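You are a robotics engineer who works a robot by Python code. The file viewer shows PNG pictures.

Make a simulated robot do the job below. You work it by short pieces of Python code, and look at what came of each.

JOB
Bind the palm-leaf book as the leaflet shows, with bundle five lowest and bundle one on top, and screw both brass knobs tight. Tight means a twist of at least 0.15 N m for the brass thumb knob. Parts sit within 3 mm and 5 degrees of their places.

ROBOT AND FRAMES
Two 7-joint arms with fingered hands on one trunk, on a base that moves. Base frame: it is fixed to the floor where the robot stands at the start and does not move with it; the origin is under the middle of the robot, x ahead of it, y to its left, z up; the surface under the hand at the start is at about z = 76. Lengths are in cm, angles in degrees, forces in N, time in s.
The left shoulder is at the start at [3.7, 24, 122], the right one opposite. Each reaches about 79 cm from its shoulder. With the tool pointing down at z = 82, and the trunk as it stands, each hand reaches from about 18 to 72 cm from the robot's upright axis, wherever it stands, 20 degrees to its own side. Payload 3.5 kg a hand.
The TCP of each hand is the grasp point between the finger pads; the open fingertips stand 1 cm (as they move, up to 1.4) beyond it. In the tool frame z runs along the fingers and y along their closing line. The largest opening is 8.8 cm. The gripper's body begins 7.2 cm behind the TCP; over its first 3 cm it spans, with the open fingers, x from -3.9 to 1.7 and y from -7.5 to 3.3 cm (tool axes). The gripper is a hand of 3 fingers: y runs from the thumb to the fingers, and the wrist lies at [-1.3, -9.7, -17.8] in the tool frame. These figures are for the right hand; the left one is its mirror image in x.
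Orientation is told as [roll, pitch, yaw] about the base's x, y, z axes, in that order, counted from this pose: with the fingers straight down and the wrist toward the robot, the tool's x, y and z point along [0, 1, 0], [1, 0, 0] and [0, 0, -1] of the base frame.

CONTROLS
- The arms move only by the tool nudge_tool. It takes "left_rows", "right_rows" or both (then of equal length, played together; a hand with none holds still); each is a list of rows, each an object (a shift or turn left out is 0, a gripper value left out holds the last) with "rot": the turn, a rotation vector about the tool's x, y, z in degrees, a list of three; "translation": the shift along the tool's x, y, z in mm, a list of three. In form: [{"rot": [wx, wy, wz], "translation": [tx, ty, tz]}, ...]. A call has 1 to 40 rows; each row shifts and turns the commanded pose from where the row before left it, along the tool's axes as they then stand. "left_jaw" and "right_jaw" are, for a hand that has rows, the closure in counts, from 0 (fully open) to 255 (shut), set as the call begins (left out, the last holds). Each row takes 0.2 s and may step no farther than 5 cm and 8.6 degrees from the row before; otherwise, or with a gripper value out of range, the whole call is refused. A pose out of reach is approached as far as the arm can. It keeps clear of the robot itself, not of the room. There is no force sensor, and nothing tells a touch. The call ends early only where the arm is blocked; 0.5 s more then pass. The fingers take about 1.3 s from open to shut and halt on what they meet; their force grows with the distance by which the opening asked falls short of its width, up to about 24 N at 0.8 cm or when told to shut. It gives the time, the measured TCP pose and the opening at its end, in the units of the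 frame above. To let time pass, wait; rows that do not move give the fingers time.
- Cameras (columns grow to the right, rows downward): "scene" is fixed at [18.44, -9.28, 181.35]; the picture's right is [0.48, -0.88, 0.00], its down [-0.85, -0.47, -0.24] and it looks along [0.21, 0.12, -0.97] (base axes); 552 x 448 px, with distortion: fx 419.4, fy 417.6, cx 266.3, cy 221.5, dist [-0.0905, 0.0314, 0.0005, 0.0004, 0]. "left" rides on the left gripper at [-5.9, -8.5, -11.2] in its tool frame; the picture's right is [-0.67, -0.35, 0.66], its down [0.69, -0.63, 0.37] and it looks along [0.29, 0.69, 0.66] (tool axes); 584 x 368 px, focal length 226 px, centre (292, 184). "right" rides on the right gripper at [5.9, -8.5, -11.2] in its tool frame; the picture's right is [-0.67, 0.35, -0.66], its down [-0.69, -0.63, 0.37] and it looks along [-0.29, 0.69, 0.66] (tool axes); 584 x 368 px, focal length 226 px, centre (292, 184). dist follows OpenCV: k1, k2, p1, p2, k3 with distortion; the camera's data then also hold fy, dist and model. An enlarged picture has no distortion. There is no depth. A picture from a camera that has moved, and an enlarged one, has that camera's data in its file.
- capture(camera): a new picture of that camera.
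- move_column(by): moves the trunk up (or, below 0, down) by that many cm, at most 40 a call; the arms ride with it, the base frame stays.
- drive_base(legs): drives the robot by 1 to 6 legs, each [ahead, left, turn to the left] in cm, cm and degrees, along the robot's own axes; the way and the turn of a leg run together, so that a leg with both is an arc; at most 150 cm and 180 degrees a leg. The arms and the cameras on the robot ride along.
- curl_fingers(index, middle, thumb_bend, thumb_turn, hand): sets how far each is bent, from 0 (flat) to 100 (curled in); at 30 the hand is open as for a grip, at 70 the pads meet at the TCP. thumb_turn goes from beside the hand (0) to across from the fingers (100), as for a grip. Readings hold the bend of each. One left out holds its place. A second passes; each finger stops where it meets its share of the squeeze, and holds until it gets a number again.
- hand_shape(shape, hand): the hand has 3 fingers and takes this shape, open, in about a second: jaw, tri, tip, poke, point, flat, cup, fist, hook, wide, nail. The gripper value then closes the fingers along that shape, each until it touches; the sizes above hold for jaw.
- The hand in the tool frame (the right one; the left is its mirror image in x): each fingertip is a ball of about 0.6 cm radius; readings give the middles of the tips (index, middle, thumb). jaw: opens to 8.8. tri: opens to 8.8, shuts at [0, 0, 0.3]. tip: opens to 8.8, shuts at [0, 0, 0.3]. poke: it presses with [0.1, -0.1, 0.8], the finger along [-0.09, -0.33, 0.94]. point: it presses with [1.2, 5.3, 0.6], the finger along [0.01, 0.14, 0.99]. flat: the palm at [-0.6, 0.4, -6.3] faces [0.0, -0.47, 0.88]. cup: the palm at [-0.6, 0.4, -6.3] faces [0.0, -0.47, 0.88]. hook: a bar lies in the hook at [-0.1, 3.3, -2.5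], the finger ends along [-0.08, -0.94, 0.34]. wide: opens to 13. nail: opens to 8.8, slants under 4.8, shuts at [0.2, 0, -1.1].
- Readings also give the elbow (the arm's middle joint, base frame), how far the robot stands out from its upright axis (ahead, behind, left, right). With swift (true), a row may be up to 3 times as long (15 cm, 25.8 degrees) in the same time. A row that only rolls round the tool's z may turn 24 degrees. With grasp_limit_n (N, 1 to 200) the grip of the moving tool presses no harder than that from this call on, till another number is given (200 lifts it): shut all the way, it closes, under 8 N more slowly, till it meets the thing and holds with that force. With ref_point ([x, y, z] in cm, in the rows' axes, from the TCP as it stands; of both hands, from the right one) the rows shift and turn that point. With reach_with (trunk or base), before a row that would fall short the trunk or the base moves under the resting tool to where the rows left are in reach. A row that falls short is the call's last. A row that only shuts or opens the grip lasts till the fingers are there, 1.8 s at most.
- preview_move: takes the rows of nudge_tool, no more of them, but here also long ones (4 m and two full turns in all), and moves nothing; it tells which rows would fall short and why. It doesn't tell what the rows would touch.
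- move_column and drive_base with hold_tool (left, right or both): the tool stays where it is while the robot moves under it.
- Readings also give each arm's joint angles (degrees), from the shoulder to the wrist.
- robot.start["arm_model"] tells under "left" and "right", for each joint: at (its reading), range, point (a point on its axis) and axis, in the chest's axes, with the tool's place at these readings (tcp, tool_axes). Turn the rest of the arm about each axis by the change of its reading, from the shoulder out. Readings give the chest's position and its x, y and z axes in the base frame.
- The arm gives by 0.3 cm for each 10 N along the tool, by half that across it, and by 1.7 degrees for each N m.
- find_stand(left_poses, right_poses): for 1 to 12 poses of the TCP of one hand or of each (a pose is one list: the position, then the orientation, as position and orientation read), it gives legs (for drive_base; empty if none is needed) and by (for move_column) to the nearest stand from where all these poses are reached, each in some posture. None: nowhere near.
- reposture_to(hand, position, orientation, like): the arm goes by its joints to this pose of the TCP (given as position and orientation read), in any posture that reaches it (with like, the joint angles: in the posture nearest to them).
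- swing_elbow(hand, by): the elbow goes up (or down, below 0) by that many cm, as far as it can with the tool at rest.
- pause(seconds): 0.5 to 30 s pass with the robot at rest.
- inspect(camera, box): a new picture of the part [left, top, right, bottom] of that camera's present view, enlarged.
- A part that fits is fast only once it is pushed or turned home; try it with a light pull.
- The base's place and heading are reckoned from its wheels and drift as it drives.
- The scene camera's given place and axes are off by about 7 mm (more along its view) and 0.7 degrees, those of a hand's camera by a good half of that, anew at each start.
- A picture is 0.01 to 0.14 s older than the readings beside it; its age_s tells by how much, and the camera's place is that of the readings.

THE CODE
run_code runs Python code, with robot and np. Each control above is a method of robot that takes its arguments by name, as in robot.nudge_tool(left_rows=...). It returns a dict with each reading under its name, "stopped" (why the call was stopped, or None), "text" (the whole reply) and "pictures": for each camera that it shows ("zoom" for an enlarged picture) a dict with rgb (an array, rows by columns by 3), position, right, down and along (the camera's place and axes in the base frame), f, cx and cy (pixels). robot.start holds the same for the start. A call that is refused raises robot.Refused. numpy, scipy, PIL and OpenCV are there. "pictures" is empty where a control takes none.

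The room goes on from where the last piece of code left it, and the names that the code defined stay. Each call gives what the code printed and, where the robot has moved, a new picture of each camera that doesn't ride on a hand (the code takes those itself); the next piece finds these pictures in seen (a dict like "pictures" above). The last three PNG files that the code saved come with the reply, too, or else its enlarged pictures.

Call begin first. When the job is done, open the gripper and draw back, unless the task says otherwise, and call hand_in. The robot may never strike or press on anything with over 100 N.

Request:
begin()

```text
The code runs in /workdir/runs/start0.
time_s: 0.0
left_position: [44.63, 44.79, 109.97]
left_orientation: [0.0, 0.1, 0.0]
left_finger_gap: 8.76
left_shape: jaw
left_bend: [30.0, 30.0, 30.0, 97.0]
left_fingertips: [[-0.47, 4.89, 0.23], [0.87, 4.97, 0.28], [-0.02, -4.98, 0.15]]
left_joint angles: [18.8, 65.0, 17.2, 109.6, 99.4, -111.6, 51.7]
left_elbow: [11.83, 51.08, 111.39]
right_position: [38.46, -28.52, 103.38]
right_orientation: [0.0, 0.0, 0.0]
right_finger_gap: 8.76
right_shape: jaw
right_bend: [30.0, 30.0, 30.0, 97.0]
right_fingertips: [[0.56, 4.87, 0.22], [-0.84, 4.99, 0.3], [0.02, -4.95, 0.14]]
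right_joint angles: [17.8, 49.4, 1.4, 139.8, 90.8, -130.1, 86.6]
right_elbow: [12.94, -46.21, 103.84]
trunk travel left (down, up): [-29.7, 15.8]
robot x, y, heading: [-0.27, 0.2, 0.2]
stands out: [51.1, 23.0, 58.2, 53.9]
chest position: [-0.67, -0.02, 122.06]
chest axes: [[0.9976, 0.0, -0.0692], [0.0, 1.0, -0.0004], [0.0692, 0.0004, 0.9976]]
at 0 s; pictures: scene
```

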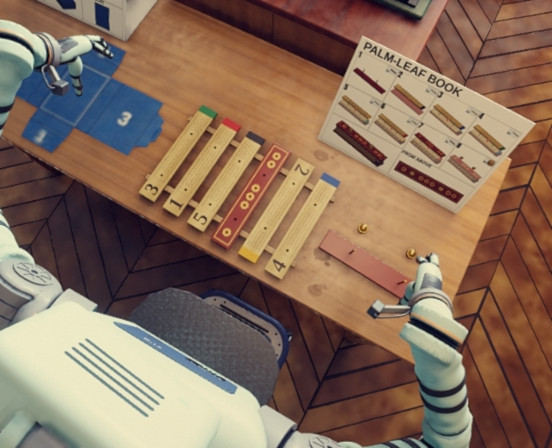

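```python
from PIL import Image
import cv2
def sv(p,name):
    Image.fromarray(p['rgb']).save(name)
r=robot.inspect(camera='scene',box=[310,25,545,220]); sv(r['pictures']['zoom'],'a.png'); print(r['text'])
r=robot.inspect(camera='scene',box=[125,90,355,290]); sv(r['pictures']['zoom'],'b.png')
r=robot.inspect(camera='scene',box=[305,200,455,320]); sv(r['pictures']['zoom'],'c.png')
print(robot.start.keys()); print(robot.start['arm_model'])
print({k:v for k,v in r['pictures']['zoom'].items() if k!='rgb'})
```

```text
2.18 times; it has an f, cx and cy of its own
dict_keys(['stopped', 'text', 'time_s', 'left_position', 'left_orientation', 'left_finger_gap', 'left_shape', 'left_bend', 'left_fingertips', 'left_joint angles', 'left_elbow', 'right_position', 'right_orientation', 'right_finger_gap', 'right_shape', 'right_bend', 'right_fingertips', 'right_joint angles', 'right_elbow', 'trunk travel left (down, up)', 'robot x, y, heading', 'stands out', 'chest position', 'chest axes', 'pictures', 'arm_model'])
{'left': {'at': [18.85, 65.03, 17.24, 109.56, 99.39, -111.56, 51.68], 'range': [[-66.0, 170.0], [-23.0, 147.0], [-147.0, 147.0], [2.0, 144.0], [-164.0, 164.0], [-164.0, 164.0], [-172.0, 172.0]], 'point': [[3.79, 17.25, 0.12], [4.43, 23.95, 0.22], [6.4, 32.05, -3.27], [13.38, 51.04, -9.83], [21.28, 51.1, -4.39], [35.11, 45.95, 8.27], [38.72, 45.95, 4.11]], 'axis': [[0.0005, -0.9552, -0.2959], [0.9459, -0.0956, 0.3101], [-0.2174, -0.8961, 0.387], [0.5104, -0.4423, -0.7374], [-0.7112, 0.2649, -0.6512], [-0.8408, -0.5371, -0.0684], [-0.6558, -0.0007, 0.7549]], 'slides': [False, False, False, False, False, False, False], 'tcp': [46.01, 44.69, -8.8], 'tool_axes': [[-0.0003, 1.0, 0.0007], [0.9976, 0.0002, 0.0695], [0.0695, 0.0007, -0.9976]]}, 'right': {'at': [17.77, 49.38, 1.4, 139.76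, 90.77, -130.11, 86.56], 'range': [[-66.0, 170.0], [-23.0, 147.0], [-147.0, 147.0], [2.0, 144.0], [-164.0, 164.0], [-164.0, 164.0], [-172.0, 172.0]], 'point': [[3.79, -17.36, 0.1], [4.4, -24.07, 0.19], [6.74, -30.81, -5.34], [14.94, -46.34, -17.35], [21.3, -41.92, -11.69], [29.36, -29.91, 1.3], [32.96, -29.91, -2.85]], 'axis': [[-0.0005, -0.9555, 0.2951], [-0.9518, -0.0901, -0.2932], [0.2593, -0.7469, -0.6123], [-0.187, -0.6608, 0.7268], [0.4142, 0.6179, 0.6683], [0.9806, -0.0522, 0.1889], [0.6555, 0.0004, -0.7552]], 'slides': [False, False, False, False, False, False, False], 'tcp': [40.25, -28.63, -15.77], 'tool_axes': [[0.0001, 1.0, 0.0006], [0.9976, -0.0001, 0.0691], [0.0691, 0.0006, -0.9976]]}}
{'position': array([ 18.44,  -9.28, 181.35]), 'right': array([ 0.4818, -0.8763,  0.    ]), 'down': array([-0.8497, -0.4671, -0.2446]), 'along': array([ 0.2144,  0.1179, -0.9696]), 'f': 1502.4, 'cx': -138.7, 'cy': 83.0, 'age_s': 0.114}
at 0 s; pictures: a.png, b.png, c.png
```

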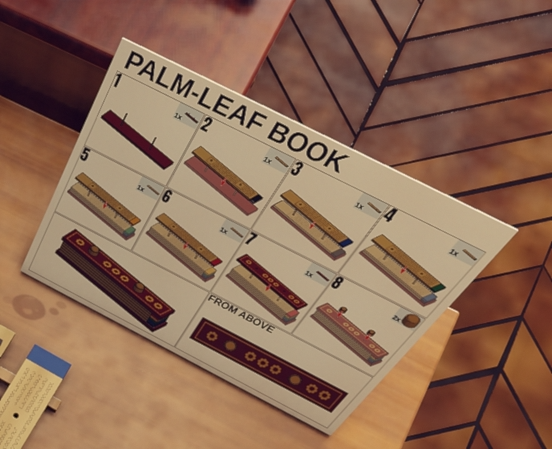

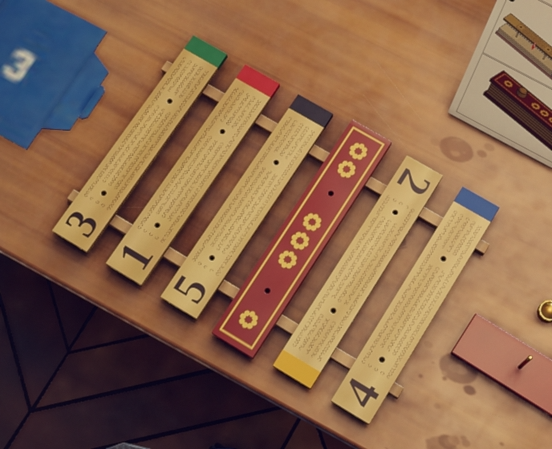

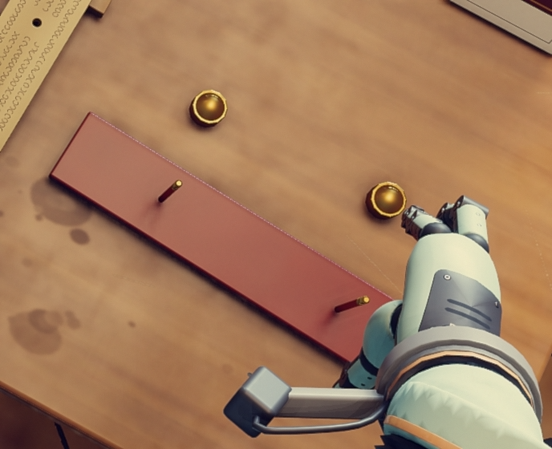

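```python
r1=robot.inspect(camera='scene',box=[335,55,445,145])['pictures']['zoom']
r2=robot.inspect(camera='scene',box=[410,90,520,180])['pictures']['zoom']
r3=robot.inspect(camera='scene',box=[322,95,432,185])['pictures']['zoom']
r4=robot.inspect(camera='scene',box=[380,125,490,215])['pictures']['zoom']
im=np.vstack([np.hstack([r1['rgb'],r2['rgb']]),np.hstack([r3['rgb'],r4['rgb']])])
Image.fromarray(im).save('a.png')
r=robot.capture(camera='right'); sv(r['pictures']['right'],'b.png');print({k:v for k,v in r['pictures']['right'].items() if k!='rgb'})
r=robot.capture(camera='left'); sv(r['pictures']['left'],'c.png')
```

```text
{'position': array([ 30.05, -22.56, 114.68]), 'right': array([ 0.3511, -0.6687,  0.6554]), 'down': array([-0.6303, -0.6864, -0.3628]), 'along': array([ 0.6925, -0.2857, -0.6625]), 'f': 225.9, 'cx': 292.0, 'cy': 184.0, 'age_s': 0.098}
at 0 s; pictures: a.png, b.png, c.png
```

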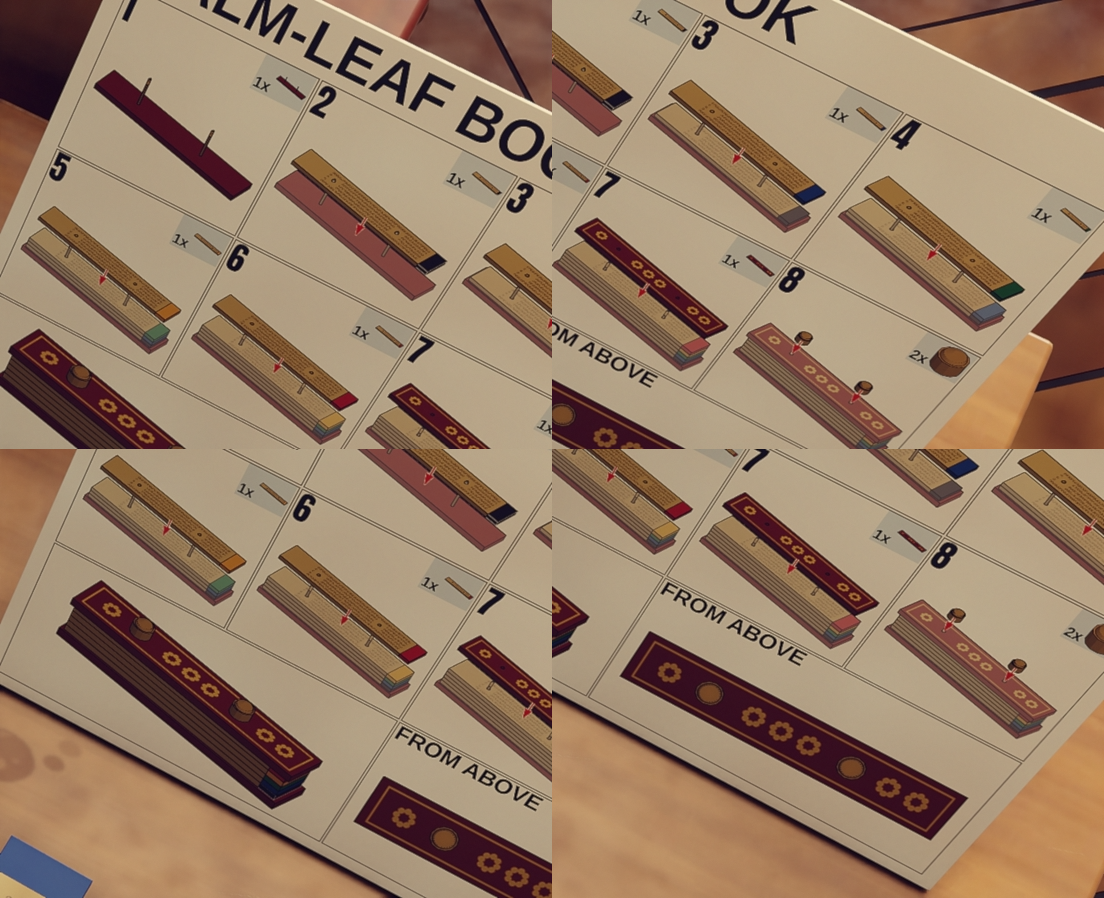

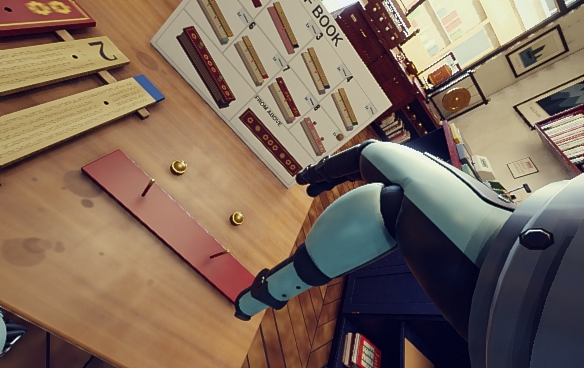

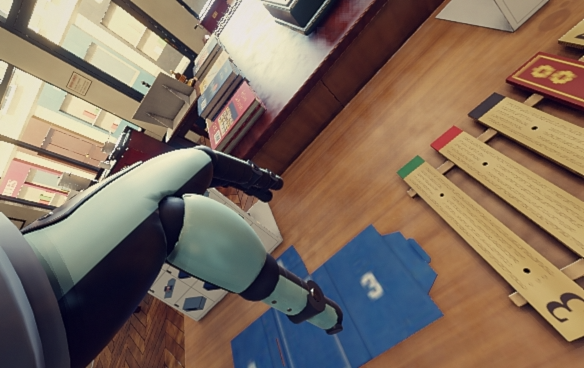

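```python
from scipy.spatial.transform import Rotation as Rot
np.set_printoptions(precision=2,suppress=True,linewidth=150)
def ray(p,u,v):
    if 'dist' in p and p.get('dist') is not None:
        K=np.array([[p['f'],0,p['cx']],[0,p.get('fy',p['f']),p['cy']],[0,0,1]])
        x,y=cv2.undistortPoints(np.array([[[u,v]]],float),K,np.array(p['dist'],float))[0,0]
    else:
        x=(u-p['cx'])/p['f']; y=(v-p['cy'])/p['f']
    d=np.array(p['along'])+x*np.array(p['right'])+y*np.array(p['down'])
    return np.array(p['position'],float),d/np.linalg.norm(d)
def onz(p,u,v,z):
    o,d=ray(p,u,v); return o+d*(z-o[2])/d[2]
def proj(p,X):
    X=np.atleast_2d(X)-np.array(p['position'])
    c=np.stack([X@np.array(p['right']),X@np.array(p['down']),X@np.array(p['along'])],1)
    x=c[:,0]/c[:,2];y=c[:,1]/c[:,2]
    if p.get('dist') is not None:
        k1,k2,p1,p2,k3=p['dist']; r2=x*x+y*y; s=1+k1*r2+k2*r2*r2+k3*r2**3
        x,y=x*s+2*p1*x*y+p2*(r2+2*x*x), y*s+p1*(r2+2*y*y)+2*p2*x*y
    return np.stack([p['cx']+p['f']*x,p['cy']+p.get('fy',p['f'])*y],1)
def zoom(cam,box):
    return robot.inspect(camera=cam,box=[int(b) for b in box])['pictures']['zoom']
def cap(cam):
    return robot.capture(camera=cam)['pictures'][cam]
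def tri(rays):
    A=np.zeros((3,3));b=np.zeros(3)
    for o,d in rays:
        M=np.eye(3)-np.outer(d,d);A+=M;b+=M@o
    X=np.linalg.solve(A,b)
    return X,[float(np.linalg.norm(np.cross(X-o,d))) for o,d in rays]
zb=zoom('scene',[125,90,355,290]); zc=zoom('scene',[305,200,455,320])
for n,pts in {'3':[(104,193),(170,101),(53,232),(86,251),(193,35),(227,54)],'1':[(157,225),(222,131)],'5':[(212,257),(276,162)],'c':[(267,290),(331,193),(214,335),(252,356),(353,119),(391,141)],'2':[(333,310),(395,212)],'4':[(382,359),(443,258)]}.items():
    print(n,[onz(zb,*q,77.5) for q in pts])
for q in [(90,112),(50,176),(161,200),(337,310),(208,110),(385,202)]: print(q,onz(zc,*q,76.8))
pr=cap('right')
for q in [(119,149),(81,167),(143,195),(210,257),(179,167),(237,218),(255,279)]: print(q,onz(pr,*q,76.8))
print(tri([ray(zc,90,112),ray(pr,119,149)]),tri([ray(zc,50,176),ray(pr,81,167)]),tri([ray(zc,178,184),ray(pr,153,180)]),tri([ray(zc,366,299),ray(pr,227,251)]))
print(tri([ray(zb,443,258),ray(pr,106,102)]))
def topdown(p,x0,x1,y0,y1,z,s=20):
    H=int((x1-x0)*s);W=int((y1-y0)*s)
    xs=x1-(np.arange(H)+.5)/s; ys=y1-(np.arange(W)+.5)/s
    X,Y=np.meshgrid(xs,ys,indexing='ij')
    uv=proj(p,np.stack([X.ravel(),Y.ravel(),np.full(X.size,z)],1)).reshape(H,W,2).astype(np.float32)
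    return cv2.remap(p['rgb'],uv[...,0],uv[...,1],cv2.INTER_CUBIC)
ps=cap('scene')
im=topdown(ps,10,85,-55,65,76.5,9)
for x in range(10,86,10):
    cv2.line(im,(0,int((85-x)*9)),(im.shape[1],int((85-x)*9)),(255,255,255),1);cv2.putText(im,str(x),(0,int((85-x)*9)-2),0,.4,(255,255,0))
for y in range(-50,66,10):
    cv2.line(im,(int((65-y)*9),0),(int((65-y)*9),im.shape[0]),(255,255,255),1);cv2.putText(im,str(y),(int((65-y)*9)+2,12),0,.4,(255,255,0))
Image.fromarray(im).save('a.png')
```

```text
3 [array([39.2 , 33.71, 77.5 ]), array([53.24, 33.03, 77.5 ]), array([32.15, 36.37, 77.5 ]), array([32.05, 31.69, 77.5 ]), array([62.32, 35.18, 77.5 ]), array([62.1 , 30.13, 77.5 ])]
1 [array([38.82, 26.05, 77.5 ]), array([52.89, 25.42, 77.5 ])]
5 [array([38.56, 18.33, 77.5 ]), array([52.55, 17.66, 77.5 ])]
c [array([38.2 , 10.68, 77.5 ]), array([52.27,  9.93, 77.5 ]), array([30.63, 13.36, 77.5 ]), array([30.61,  8.3 , 77.5 ]), array([61.96, 12.21, 77.5 ]), array([61.64,  6.79, 77.5 ])]
2 [array([39.8,  2.8, 77.5]), array([53.84,  2.11, 77.5 ])]
4 [array([37.46, -4.88, 77.5 ]), array([51.51, -5.49, 77.5 ])]
(90, 112) [ 47.56 -11.91  76.8 ]
(50, 176) [ 42.04 -11.52  76.8 ]
(161, 200) [ 44.28 -19.14  76.8 ]
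(337, 310) [ 43.22 -33.18  76.8 ]
(208, 110) [ 51.75 -19.23  76.8 ]
(385, 202) [ 51.74 -33.02  76.8 ]
(119, 149) [ 47.87 -11.19  76.8 ]
(81, 167) [ 42.56 -10.7   76.8 ]
(143, 195) [ 44.7  -18.41  76.8 ]
(210, 257) [ 43.5  -32.42  76.8 ]
(179, 167) [ 52.25 -18.61  76.8 ]
(237, 218) [ 52.18 -32.33  76.8 ]
(255, 279) [ 45.24 -41.65  76.8 ]
(array([ 46.93, -11.83,  78.89]), [0.04815976570840078, 0.048159765708404266]) (array([ 41.57, -11.5 ,  79.43]), [0.12226092544547584, 0.12226092544547261]) (array([ 43.57, -18.79,  85.44]), [0.06476965120950644, 0.06476965120951096]) (array([ 43.63, -32.96,  82.23]), [0.3683528334295739, 0.3683528334295717])
(array([50.95, -5.56, 79.28]), [0.0055324666630925425, 0.005532466663082863])
at 0 s; pictures: a.png
```

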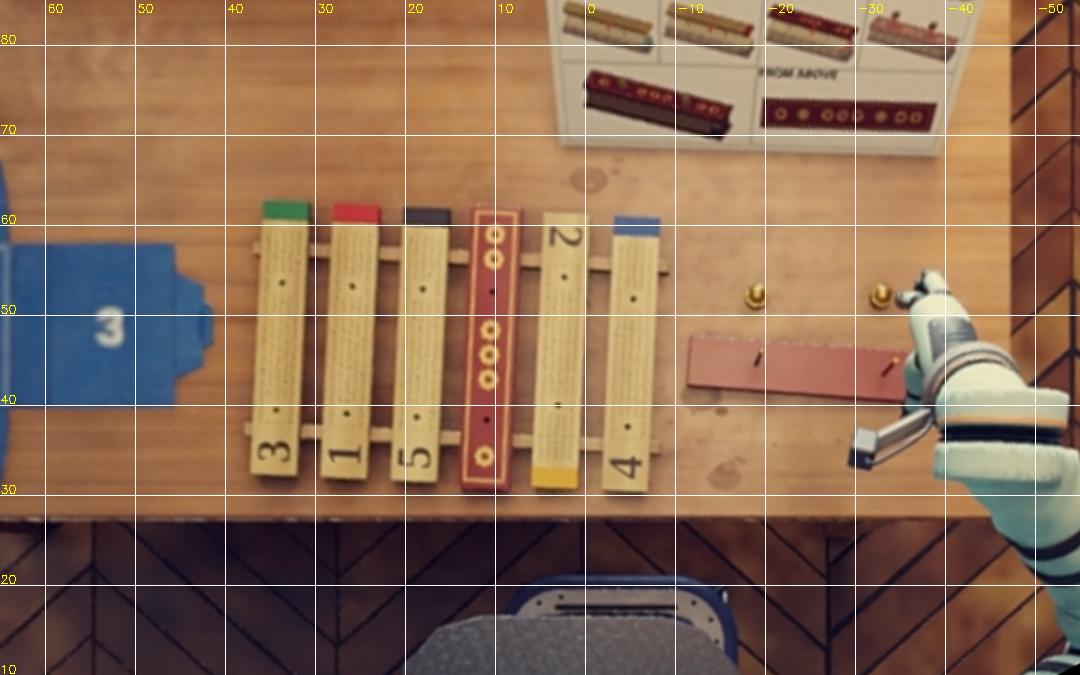

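```python
R0=np.array([[0,1,0],[1,0,0],[0,0,-1.]]).T
def RM(o): return Rot.from_euler('xyz',o,degrees=True).as_matrix()@R0
def EU(R): return Rot.from_matrix(R@R0.T).as_euler('xyz',degrees=True)
S={'last':robot.start}
def pose(h,r=None):
    r=r or S['last']; return np.array(r[h+'_position'],float),RM(r[h+'_orientation'])
CMD={h:pose(h) for h in('left','right')}
def mkrows(p0,Ra,p1,Rb,step=3.0,astep=7.0,n=None):
    rv=Rot.from_matrix(Ra.T@Rb).as_rotvec()
    if n is None: n=max(1,int(np.ceil(max(np.linalg.norm(p1-p0)/step,np.degrees(np.linalg.norm(rv))/astep)-1e-9)))
    rows=[];R=Ra.copy()
    for i in range(n):
        t=R.T@(p1-p0)/n
        rows.append({'rot':[float(a) for a in np.degrees(rv)/n],'translation':[float(a) for a in t*10]})
        R=R@Rot.from_rotvec(rv/n).as_matrix()
    return rows
def rep(h,r=None):
    r=r or S['last']
    print(h,'t',r['time_s'],'pos',r[h+'_position'],'ori',r[h+'_orientation'],'gap',r[h+'_finger_gap'],'cmd',CMD[h][0],EU(CMD[h][1]),'j',r[h+'_joint angles'],'STOP:' if r['stopped'] else '',r['stopped'] or '')
def go(h,p=None,o=None,step=3.0,astep=7.0,jaw=None,quiet=False,n=None,**kw):
    p0,Ra=CMD[h]
    p=p0 if p is None else np.array(p,float)
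    Rb=Ra if o is None else (RM(o) if np.ndim(o)==1 else np.array(o))
    rows=mkrows(p0,Ra,p,Rb,step,astep,n)
    while rows:
        a={h+'_rows':rows[:40]}; rows=rows[40:]
        if jaw is not None: a[h+'_jaw']=int(jaw)
        r=robot.nudge_tool(**a,**kw); S['last']=r
        if r['stopped']:
            CMD[h]=pose(h); print(r['text']); break
    else: CMD[h]=(p,Rb)
    if not quiet: rep(h)
    return r
def prev(h,p,o):
    p0,Ra=CMD[h]
    r=robot.preview_move(**{h+'_rows':mkrows(p0,Ra,np.array(p,float),RM(o),4.5,8)[:40]})
    return r['text']
print(prev('right',[40,-30,92],[0,0,0]))
r=go('right',[40,-30,92],[0,0,0]); print(r['text']); print(r['pictures'].keys())
p=cap('right'); sv(p,'a.png')
```

```text
every row is in reach
right fingertips at the last pose, as now bent (base frame): [[44.8, -29.6, 92.0], [44.9, -31.0, 91.9], [34.9, -30.1, 92.1]]
right t 1.9 pos [39.73, -30.22, 92.36] ori [0.0, 0.1, 0.0] gap 8.75 cmd [ 40. -30.  92.] [0. 0. 0.] j [4.0, 35.2, -0.4, 129.6, 60.1, -106.0, 56.4]  
time_s: 1.9
left_position: [44.66, 44.8, 110.0]
left_orientation: [0.0, 0.1, 0.0]
left_finger_gap: 8.76
left_shape: jaw
left_bend: [30.0, 30.0, 30.0, 97.0]
left_fingertips: [[-0.47, 4.89, 0.23], [0.87, 4.97, 0.28], [-0.02, -4.98, 0.15]]
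left_joint angles: [19.0, 65.0, 17.1, 109.4, 99.4, -111.6, 51.7]
left_elbow: [11.96, 51.26, 111.58]
right_position: [39.73, -30.22, 92.36]
right_orientation: [0.0, 0.1, 0.0]
right_finger_gap: 8.75
right_shape: jaw
right_bend: [30.0, 30.0, 30.0, 97.0]
right_fingertips: [[0.56, 4.87, 0.22], [-0.84, 4.99, 0.3], [0.02, -4.95, 0.14]]
right_joint angles: [4.0, 35.2, -0.4, 129.6, 60.1, -106.0, 56.4]
right_elbow: [6.33, -41.38, 97.64]
right joints allow a turn about the tool's z of: [90.0, -290.0]
trunk travel left (down, up): [-29.7, 15.8]
robot x, y, heading: [-0.27, 0.2, 0.2]
stands out: [51.1, 23.0, 58.2, 48.6]
chest position: [-0.7, -0.01, 122.11]
chest axes: [[0.9976, 0.0, -0.0686], [0.0, 1.0, -0.0005], [0.0686, 0.0005, 0.9976]]
dict_keys([])
at 2 s; pictures: scene, a.png
```

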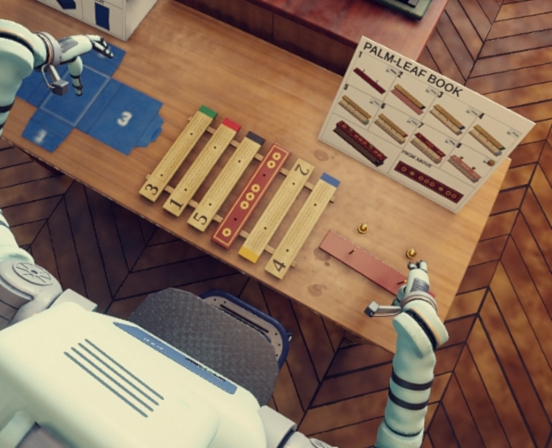

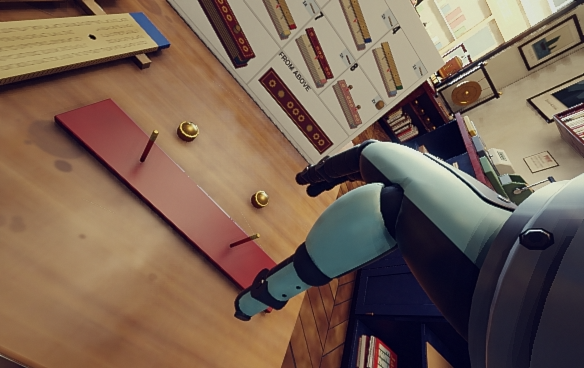

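```python
r=go('right')
r=robot.pause(seconds=1);S['last']=r;rep('right')
z1=zoom('right',[120,105,220,175]);z2=zoom('right',[205,185,305,255])
Image.fromarray(np.hstack([z1['rgb'],z2['rgb']])).save('a.png')
print({k:v for k,v in z1.items() if k!='rgb'},z1['rgb'].shape)
```

```text
right t 2.2 pos [39.74, -30.22, 92.37] ori [-0.1, 0.1, 0.0] gap 8.75 cmd [ 40. -30.  92.] [0. 0. 0.] j [4.1, 35.2, -0.4, 129.6, 60.1, -106.0, 56.4]  
right t 3.2 pos [39.74, -30.21, 92.37] ori [0.0, 0.1, 0.0] gap 8.75 cmd [ 40. -30.  92.] [0. 0. 0.] j [4.1, 35.2, -0.4, 129.6, 60.1, -106.0, 56.4]  
{'position': array([ 31.34, -24.24, 103.68]), 'right': array([ 0.35, -0.67,  0.65]), 'down': array([-0.63, -0.69, -0.36]), 'along': array([ 0.69, -0.29, -0.66]), 'f': 1187.5, 'cx': 933.4, 'cy': 415.3, 'age_s': 0.085} (368, 584, 3)
at 3 s; pictures: scene, a.png
```

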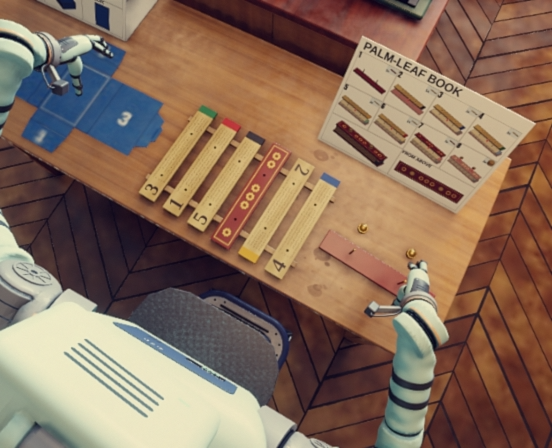

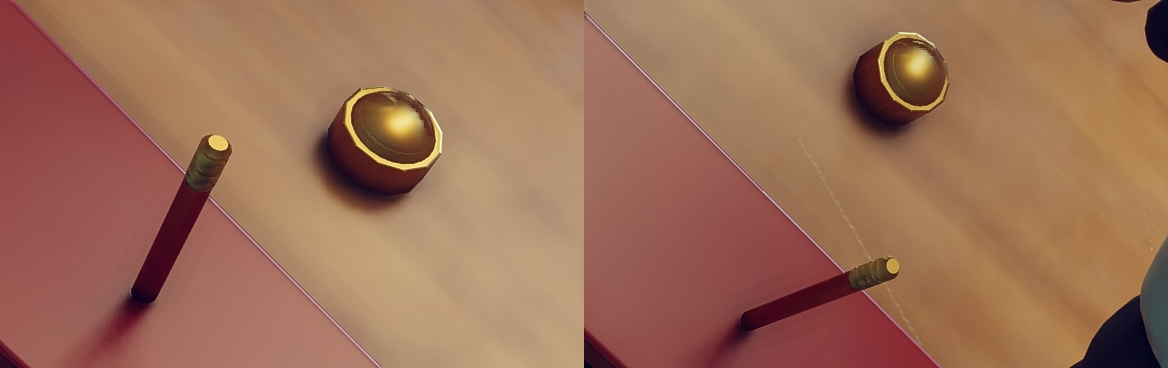

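```python
def goto(h,p=None,o=None,fix=1,tol=0.04,**kw):
    quiet=kw.pop('quiet',False)
    pm,Rm=pose(h)
    p=CMD[h][0] if p is None else np.array(p,float)
    Rb=CMD[h][1] if o is None else (RM(o) if np.ndim(o)==1 else np.array(o))
    r=go(h,p,Rb,quiet=True,**kw)
    for i in range(fix):
        if r['stopped']: break
        pm,Rm=pose(h)
        ea=np.degrees(np.linalg.norm(Rot.from_matrix(Rm.T@Rb).as_rotvec()))
        if np.linalg.norm(pm-p)<tol and ea<0.15: break
        if np.linalg.norm(pm-p)>1.2 or ea>4: print('large error, no fix'); break
        CMD[h]=(pm,Rm); r=go(h,p,Rb,quiet=True)
    if not quiet: rep(h)
    return r
CMD['right']=pose('right')
goto('right',[40,-26,96],[0,0,0])
print(prev('right',[45,0,95],[0,0,90]))
goto('right',[45,0,95],[0,0,90])
p=cap('right'); sv(p,'a.png')
```

```text
right t 4.7 pos [39.91, -26.14, 95.95] ori [0.0, 0.0, 0.0] gap 8.75 cmd [ 40. -26.  96.] [0. 0. 0.] j [11.4, 32.9, -4.5, 134.6, 65.9, -121.8, 70.1]  
every row is in reach
right fingertips at the last pose, as now bent (base frame): [[44.2, 4.9, 94.6], [45.6, 5.0, 94.5], [44.7, -5.0, 94.7]]
right t 8.6 pos [44.99, -0.07, 95.03] ori [0.0, 0.0, 89.9] gap 8.75 cmd [45.  0. 95.] [ 0.  0. 90.] j [45.3, 15.6, -27.2, 92.2, 96.5, -108.5, -3.7]
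at 9 s; pictures: scene, a.png
```

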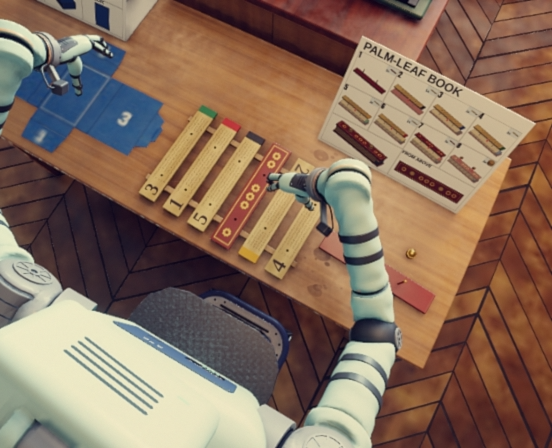

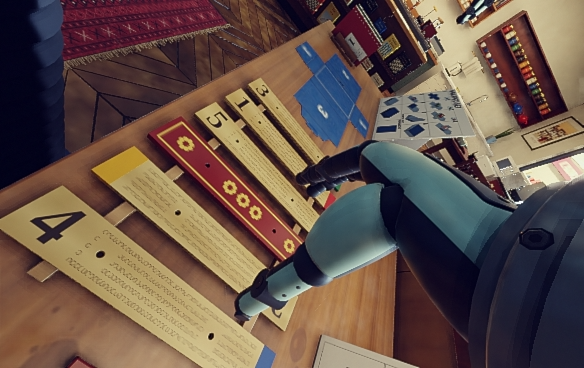

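```python
def zat(cam,u,v,mag=6):
    W,H=(552,448) if cam=='scene' else (584,368)
    w=W/mag;hh=H/mag
    l=min(max(u-w/2,0),W-w);t=min(max(v-hh/2,0),H-hh)
    return zoom(cam,[round(l),round(t),round(l+w),round(t+hh)])
zs=[zat('right',100,254),zat('right',211,336),zat('right',178,212),zat('right',208,166)]
Image.fromarray(np.vstack([np.hstack([zs[0]['rgb'],zs[1]['rgb']]),np.hstack([zs[2]['rgb'],zs[3]['rgb']])])).save('a.png')
z=zoom('right',[0,160,200,330]); sv(z,'b.png')
z=zoom('scene',[310,205,445,320]); sv(z,'c.png')
```

```text
at 9 s; pictures: a.png, b.png, c.png
```

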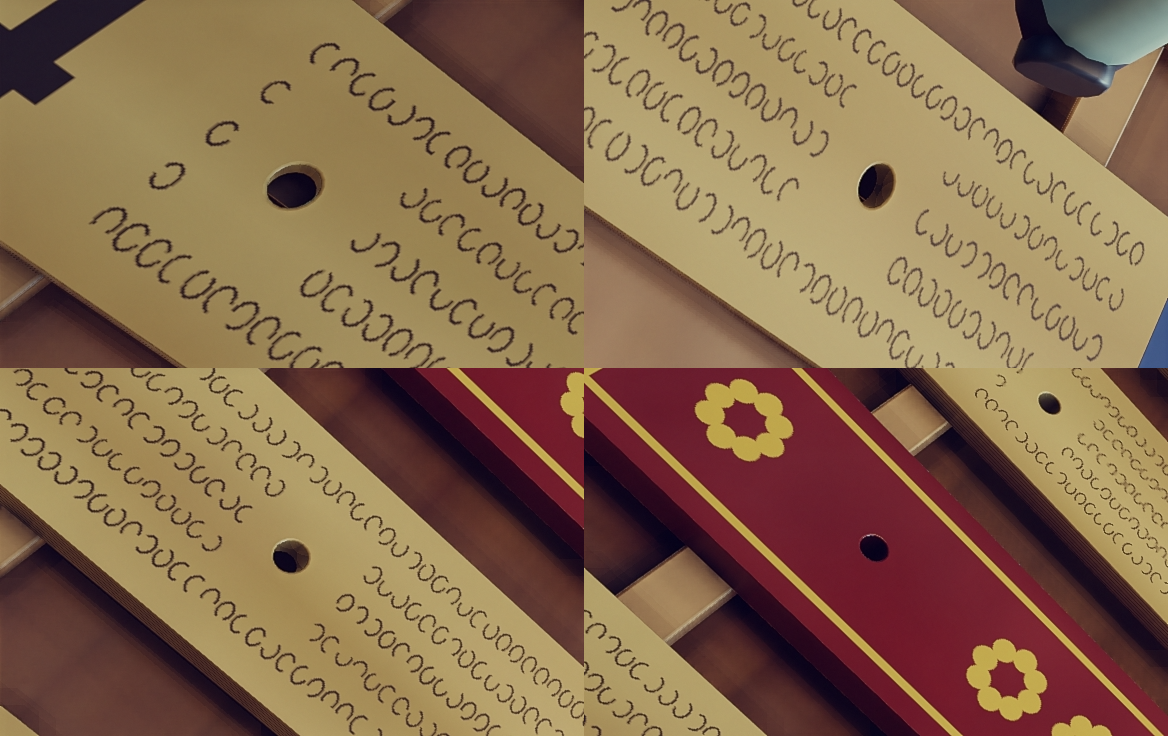

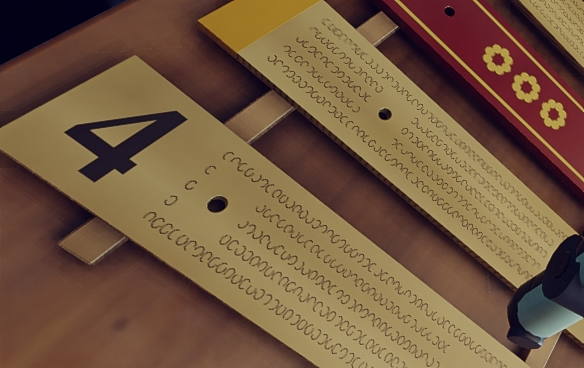

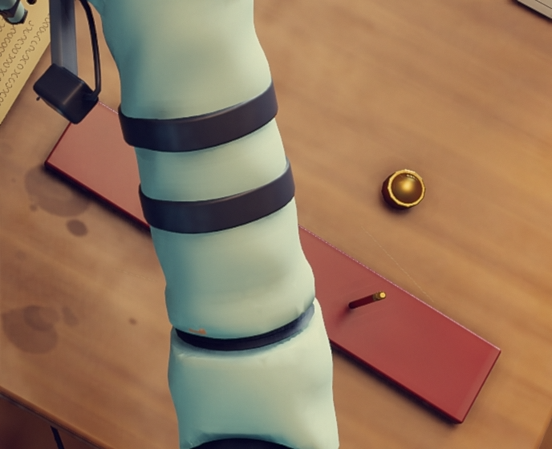

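```python
from scipy import ndimage as ndi
from scipy.optimize import least_squares
def patch(p,C,ex=(1,0,0),ey=(0,1,0),half=1.2,res=0.0125):
    n=int(2*half/res); a=(np.arange(n)-(n-1)/2)*res
    A,B=np.meshgrid(a,a)
    X=np.array(C)+A[...,None]*np.array(ex)+B[...,None]*np.array(ey)
    uv=proj(p,X.reshape(-1,3)).reshape(n,n,2).astype(np.float32)-0.5
    return cv2.remap(p['rgb'],uv[...,0],uv[...,1],cv2.INTER_LINEAR,borderMode=cv2.BORDER_REPLICATE),n,res
def circfit(P,tol):
    best=None;rng=np.random.default_rng(0)
    def fit(Q):
        s=np.linalg.lstsq(np.c_[2*Q,np.ones(len(Q))],(Q**2).sum(1),rcond=None)[0]
        return s[:2],np.sqrt(max(s[2]+s[0]**2+s[1]**2,0))
    for i in range(150):
        c,r=fit(P[rng.choice(len(P),3,replace=False)])
        m=np.abs(np.linalg.norm(P-c,axis=1)-r)<tol
        if best is None or m.sum()>best.sum(): best=m
    c,r=fit(P[best]); m=np.abs(np.linalg.norm(P-c,axis=1)-r)<tol; c,r=fit(P[m])
    return c,r,m.mean()
def findhole(p,C,ex=(1,0,0),ey=(0,1,0),half=1.3,thr=0.12):
    im,n,res=patch(p,C,ex,ey,half)
    f=cv2.GaussianBlur(im.astype(np.float32),(0,0),1.0); g=f.sum(2)
    gs=cv2.GaussianBlur(g,(0,0),0.17/res)-cv2.GaussianBlur(g,(0,0),0.45/res)
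    m=int(0.45/res); sub=gs[m:-m,m:-m]; iy,ix=np.unravel_index(sub.argmin(),sub.shape); c=np.array([ix+m,iy+m],float)
    for it in range(2):
        an=np.linspace(0,2*np.pi,90,endpoint=False); rr=np.arange(0.62,0.1,-res/2)/res
        xs=c[0]+np.cos(an)[:,None]*rr; ys=c[1]+np.sin(an)[:,None]*rr
        V=np.stack([ndi.map_coordinates(f[...,k],[ys,xs],order=1,mode='nearest') for k in range(3)],-1)
        bg=np.median(V[:,:14].reshape(-1,3),0)
        D=np.linalg.norm(V-bg,axis=2)/np.linalg.norm(bg)
        P=[]
        for i in range(len(an)):
            j=np.nonzero(D[i]>thr)[0]
            if len(j) and j[0]>1:
                j0=j[0]; seg=D[i,j0:j0+8]; lv=max(thr,seg.max()*0.5); j1=j0+np.nonzero(seg>=lv)[0][0]
                P.append([xs[i,j1],ys[i,j1]])
        if len(P)<20: return None,0,0,im
        P=np.array(P); c,r,q=circfit(P,0.02/res); q*=len(P)/90
    X=np.array(C)+(c[0]-(n-1)/2)*res*np.array(ex)+(c[1]-(n-1)/2)*res*np.array(ey)
    vis=im.copy(); cv2.circle(vis,(int(c[0]*16),int(c[1]*16)),int(r*16),(0,255,0),1,cv2.LINE_AA,4)
    return X,r*res,q,vis
def findtip(p,C,half=1.3):
    im,n,res=patch(p,C,half=half)
    f=cv2.GaussianBlur(im.astype(np.float32),(0,0),1.0); g=f[...,0]*0.5+f[...,1]-1.5*f[...,2]
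    gs=cv2.GaussianBlur(g,(0,0),0.08/res)-cv2.GaussianBlur(g,(0,0),0.2/res)
    m=int(0.3/res); sub=gs[m:-m,m:-m]; iy,ix=np.unravel_index(sub.argmax(),sub.shape); c=np.array([ix+m,iy+m],float)
    for it in range(2):
        an=np.linspace(0,2*np.pi,60,endpoint=False); rr=np.arange(0.05,0.24,res/2)/res
        xs=c[0]+np.cos(an)[:,None]*rr; ys=c[1]+np.sin(an)[:,None]*rr
        V=ndi.map_coordinates(f[...,0]+f[...,1],[ys,xs],order=1,mode='nearest')
        j=np.gradient(V,axis=1).argmin(1); P=np.c_[xs[np.arange(60),j],ys[np.arange(60),j]]
        c,r,q=circfit(P,0.016/res)
    X=np.array(C)+np.array([(c[0]-(n-1)/2)*res,(c[1]-(n-1)/2)*res,0])
    vis=im.copy(); cv2.circle(vis,(int(c[0]*16),int(c[1]*16)),int(r*16),(0,255,0),1,cv2.LINE_AA,4)
    return X,r*res,q,vis
def sheet(ims,name,cols=6):
    if not ims: return
    h=max(i.shape[0] for i in ims);w=max(i.shape[1] for i in ims)
    rows=(len(ims)+cols-1)//cols
    out=np.zeros((rows*h,min(cols,len(ims))*w,3),np.uint8)
    for k,i in enumerate(ims): out[k//cols*h:k//cols*h+i.shape[0],k%cols*w:k%cols*w+i.shape[1]]=i
    Image.fromarray(out).save(name)
PT={'3a':[39.2,33.71],'3b':[53.24,33.03],'1a':[38.82,26.05],'1b':[52.89,25.42],'5a':[38.56,18.33],'5b':[52.55,17.66],'ca':[38.2,10.68],'cb':[52.27,9.93],'2a':[39.8,2.8],'2b':[53.84,2.11],'4a':[37.46,-4.88],'4b':[51.51,-5.49]}
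PT={k:np.array([v[0]+0.3,v[1]+0.5,77.6]) for k,v in PT.items()}
PT['pL']=np.array([44.6,-18.5,82.3]);PT['pR']=np.array([43.6,-32.4,82.3])
def label(im,t):
    im=np.ascontiguousarray(im);cv2.putText(im,t,(3,14),0,.45,(255,255,255),1,cv2.LINE_AA);return im
OBS=[]
def observe(cam,keys=None,maxd=200,store=True,fix=None):
    p=cap(cam); H,W=p['rgb'].shape[:2]; ims=[];out={}
    for k in keys or PT:
        X=PT[k]; 
        if (X-p['position'])@p['along']<3 or np.linalg.norm(X-p['position'])>maxd: continue
        u,v=proj(p,X)[0]
        if not(12<u<W-12 and 12<v<H-12): continue
        z=zat(cam,u,v)
        Y,r,q,vis=(findtip if k[0]=='p' else findhole)(z,X)
        ok=Y is not None and q>0.55 and ((0.1<r<0.21) if k[0]=='p' else (0.3<r<0.48))
        ims.append(label(vis,f'{k} r{r:.2f} q{q:.2f} {"OK" if ok else "no"}'))
        if ok:
            o=np.array(z['position']); Rc=np.array([z['right'],z['down'],z['along']]).T
            d=Rc.T@(Y-o); out[k]=Y
            if store: OBS.append(dict(cam=cam,k=k,o=o,Rc=Rc,xy=d[:2]/d[2],t=S['last']['time_s'],tcp=pose(cam) if cam!='scene' else None))
    return out,ims
out,ims=observe('right',maxd=50); print(out)
out,ims2=observe('scene'); print(out); sheet(ims+ims2,'a.png')
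```

```text
{'1a': array([39.3 , 27.18, 77.6 ]), '5a': array([38.92, 19.31, 77.6 ]), '5b': array([53.15, 18.57, 77.6 ]), 'ca': array([38.49, 11.63, 77.6 ]), 'cb': array([52.82, 10.88, 77.6 ]), '2a': array([40.14,  3.53, 77.6 ]), '4a': array([37.7 , -4.18, 77.6 ]), '4b': array([51.9 , -4.92, 77.6 ])}
{'3a': array([39.13, 33.68, 77.6 ]), '3b': array([53.16, 33.01, 77.6 ]), '1a': array([38.77, 25.95, 77.6 ]), '1b': array([52.8 , 25.29, 77.6 ]), '5a': array([38.42, 18.26, 77.6 ]), '5b': array([52.46, 17.58, 77.6 ]), 'ca': array([38.1 , 10.56, 77.6 ]), 'cb': array([52.16,  9.9 , 77.6 ]), '2a': array([39.71,  2.71, 77.6 ]), '4a': array([37.35, -4.92, 77.6 ]), '4b': array([51.4 , -5.58, 77.6 ]), 'pR': array([ 43.45, -33.34,  82.3 ])}
at 9 s; pictures: a.png
```

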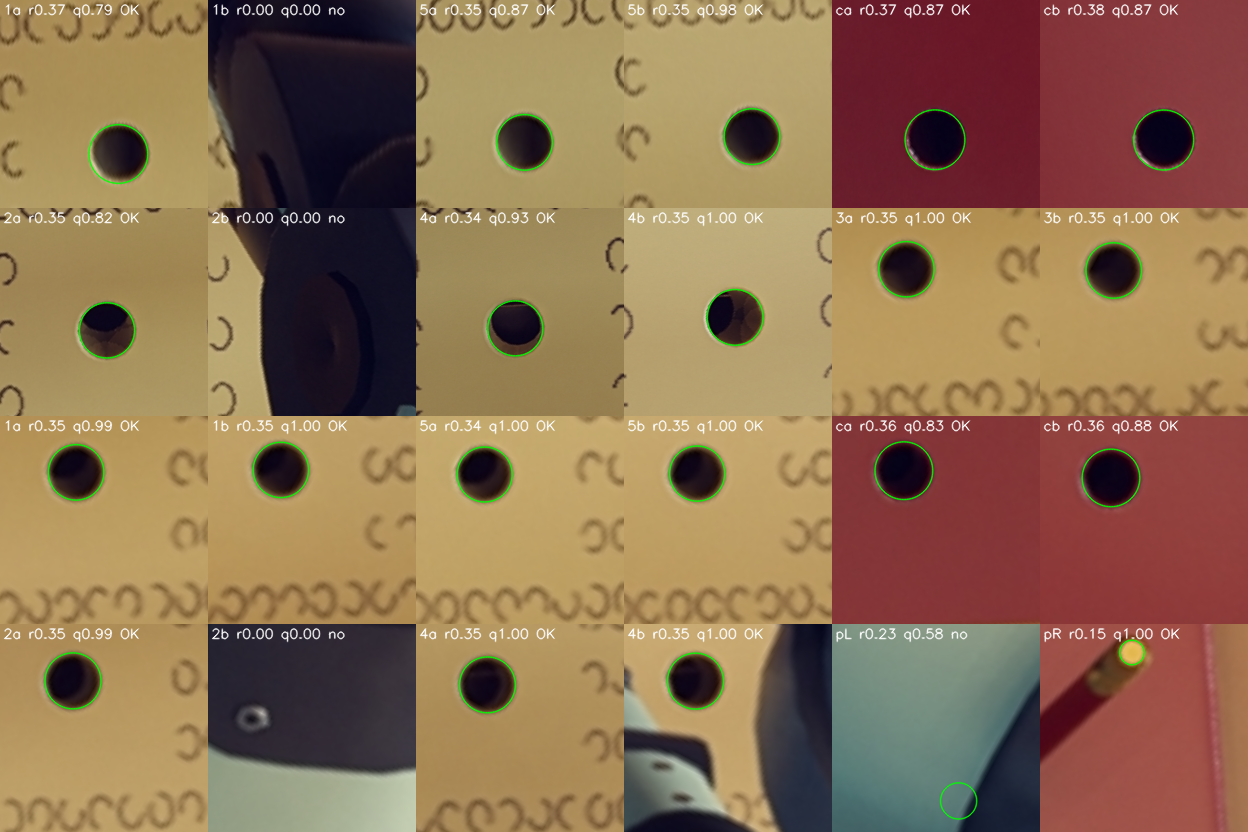

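```python
allims=[]
for P,O in [([47,10,88],[0,0,90]),([45,18,89],[0,0,90]),([42,8,92],[0,0,45]),([40,0,92],[0,-12,10]),([43,-12,90],[0,0,0])]:
    t=prev('right',P,O)
    if not t.startswith('every'): print(P,O,t); continue
    goto('right',P,O,fix=0)
    out,ims=observe('right',maxd=42); allims+=ims
out,ims=observe('scene'); allims+=ims
sheet([cv2.resize(i,(150,150)) for i in allims],'a.png',10)
```

```text
right t 10.2 pos [46.97, 10.01, 88.07] ori [0.1, 0.1, 90.0] gap 8.75 cmd [47. 10. 88.] [ 0.  0. 90.] j [53.6, 4.6, -39.4, 66.6, 84.8, -84.5, -18.3]  
right t 11.3 pos [45.28, 18.17, 89.27] ori [0.0, 0.1, 89.9] gap 8.75 cmd [45. 18. 89.] [ 0.  0. 90.] j [63.1, -3.0, -48.3, 56.1, 84.9, -74.4, -15.7]  
right t 13.1 pos [42.13, 7.88, 92.1] ori [0.3, -0.3, 45.1] gap 8.75 cmd [42.  8. 92.] [ 0.  0. 45.] j [47.5, 14.6, -51.5, 102.1, 56.2, -92.0, 55.5]  
right t 14.9 pos [39.92, 0.25, 91.9] ori [0.4, -12.2, 9.9] gap 8.75 cmd [40.  0. 92.] [  0. -12.  10.] j [28.9, 15.6, -52.0, 121.0, 26.5, -111.0, 88.7]  
right t 16.4 pos [42.94, -11.84, 89.83] ori [0.3, 0.1, -0.2] gap 8.75 cmd [ 43. -12.  90.] [0. 0. 0.] j [24.4, 24.9, -34.4, 120.6, 45.1, -115.3, 85.8]
at 16 s; pictures: scene, a.png
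```

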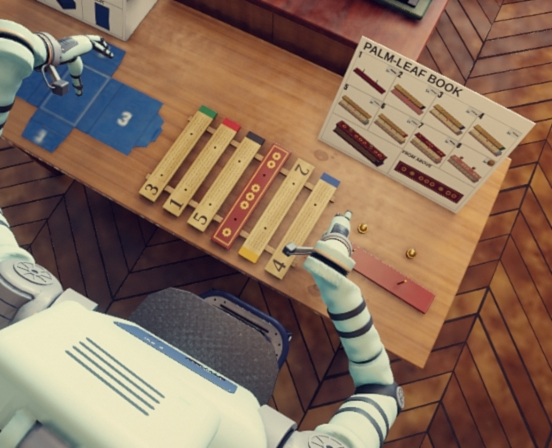

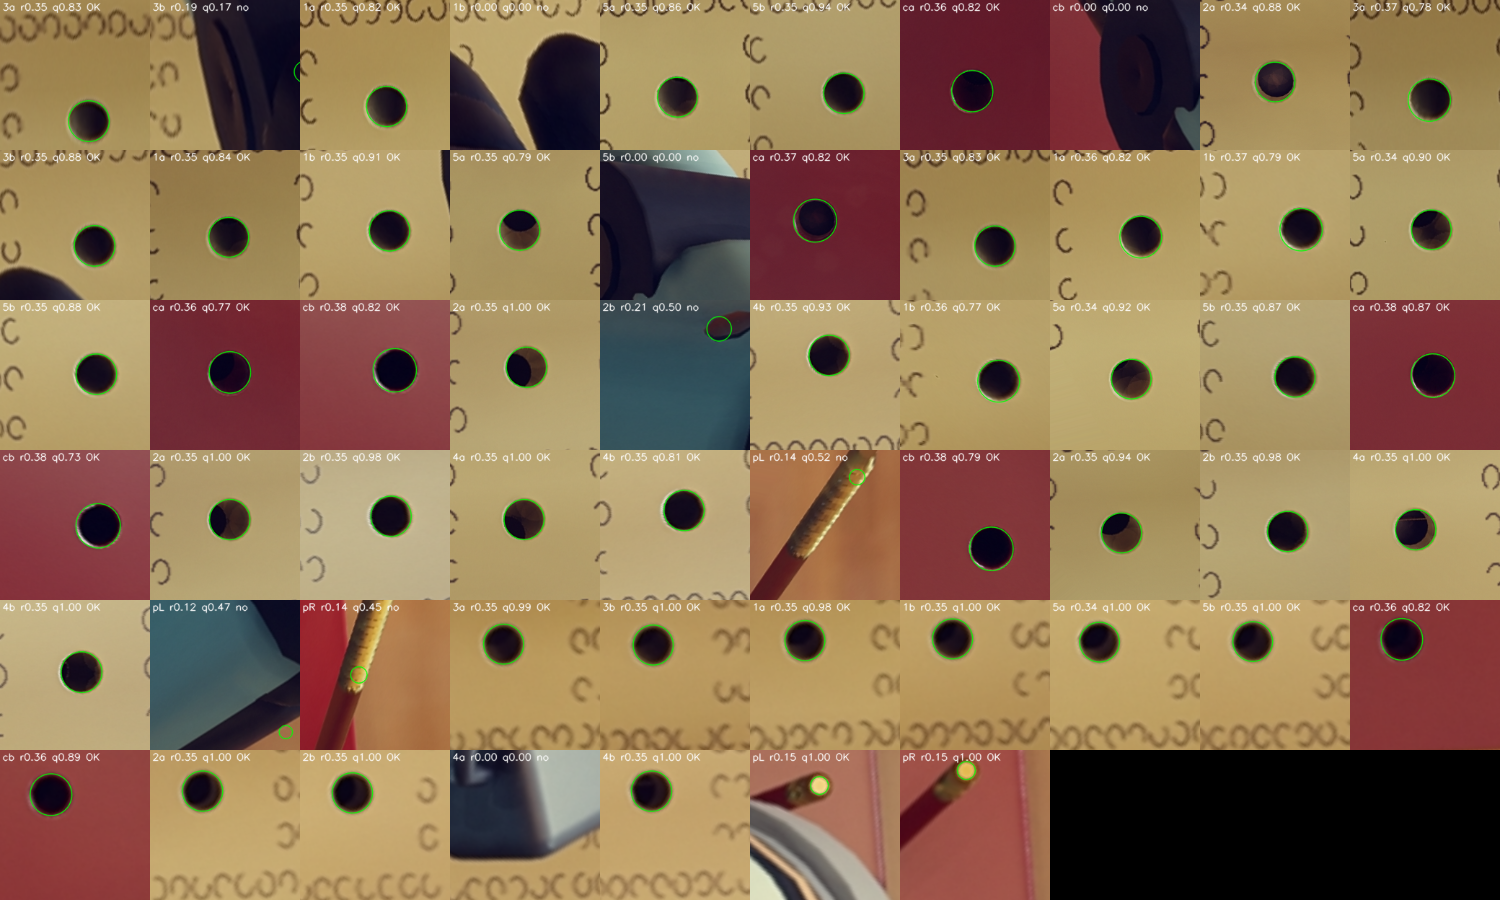

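```python
PT['pL']=np.array([44.7,-18.8,83.0]);PT['pR']=np.array([43.7,-32.8,83.0])
allims=[]
out,ims=observe('right',['pL','pR']); allims+=ims; print(out)
for P,O in [([44,-26,90],[0,0,-4]),([42,-32,92],[10,0,-30]),([44,-24,93],[0,0,45]),([48,-30,91],[0,0,90]),([48,-20,92],[0,0,125]),([46,-8,90],[-10,0,100])]:
    t=prev('right',P,O)
    if not t.startswith('every'): print(P,O,t); continue
    goto('right',P,O,fix=0)
    out,ims=observe('right',maxd=42); allims+=ims;print({k:v for k,v in out.items() if k[0]=='p'})
sheet([cv2.resize(i,(150,150)) for i in allims],'a.png',10)
```

```text
{}
right t 18.0 pos [43.94, -26.17, 89.9] ori [0.2, 0.1, -4.1] gap 8.75 cmd [ 44. -26.  90.] [ 0.  0. -4.] j [15.1, 43.8, -20.1, 121.5, 52.1, -97.9, 73.3]  
{'pL': array([ 44.56, -18.37,  83.  ])}
right t 19.2 pos [41.96, -31.98, 91.96] ori [10.2, -0.3, -30.2] gap 8.75 cmd [ 42. -32.  92.] [ 10.   0. -30.] j [5.9, 42.5, -7.0, 127.1, 52.4, -105.7, 94.8]  
{'pL': array([ 44.58, -18.49,  83.  ]), 'pR': array([ 43.46, -32.66,  83.  ])}
right t 21.8 pos [44.09, -24.17, 92.87] ori [-0.1, -0.3, 45.2] gap 8.75 cmd [ 44. -24.  93.] [ 0.  0. 45.] j [21.3, 55.3, -19.6, 114.1, 86.4, -77.4, 14.0]  
{'pL': array([ 44.77, -18.4 ,  83.  ])}
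right t 23.7 pos [47.78, -30.1, 91.01] ori [-0.1, -0.4, 90.0] gap 8.75 cmd [ 48. -30.  91.] [ 0.  0. 90.] j [36.4, 51.6, -22.9, 78.0, 126.0, -102.7, -43.2]  
{'pR': array([ 43.63, -32.23,  83.  ])}
right t 25.3 pos [48.02, -20.15, 91.67] ori [0.0, 0.1, 125.0] gap 8.75 cmd [ 48. -20.  92.] [  0.   0. 125.] j [52.1, 39.8, -36.5, 70.0, 136.6, -122.5, -51.6]  
{}
right t 26.8 pos [45.91, -7.86, 90.08] ori [-9.9, 0.2, 100.1] gap 8.75 cmd [46. -8. 90.] [-10.   0. 100.] j [39.4, 31.1, -32.8, 94.6, 99.5, -91.9, -32.0]  
{}
at 27 s; pictures: scene, a.png
```

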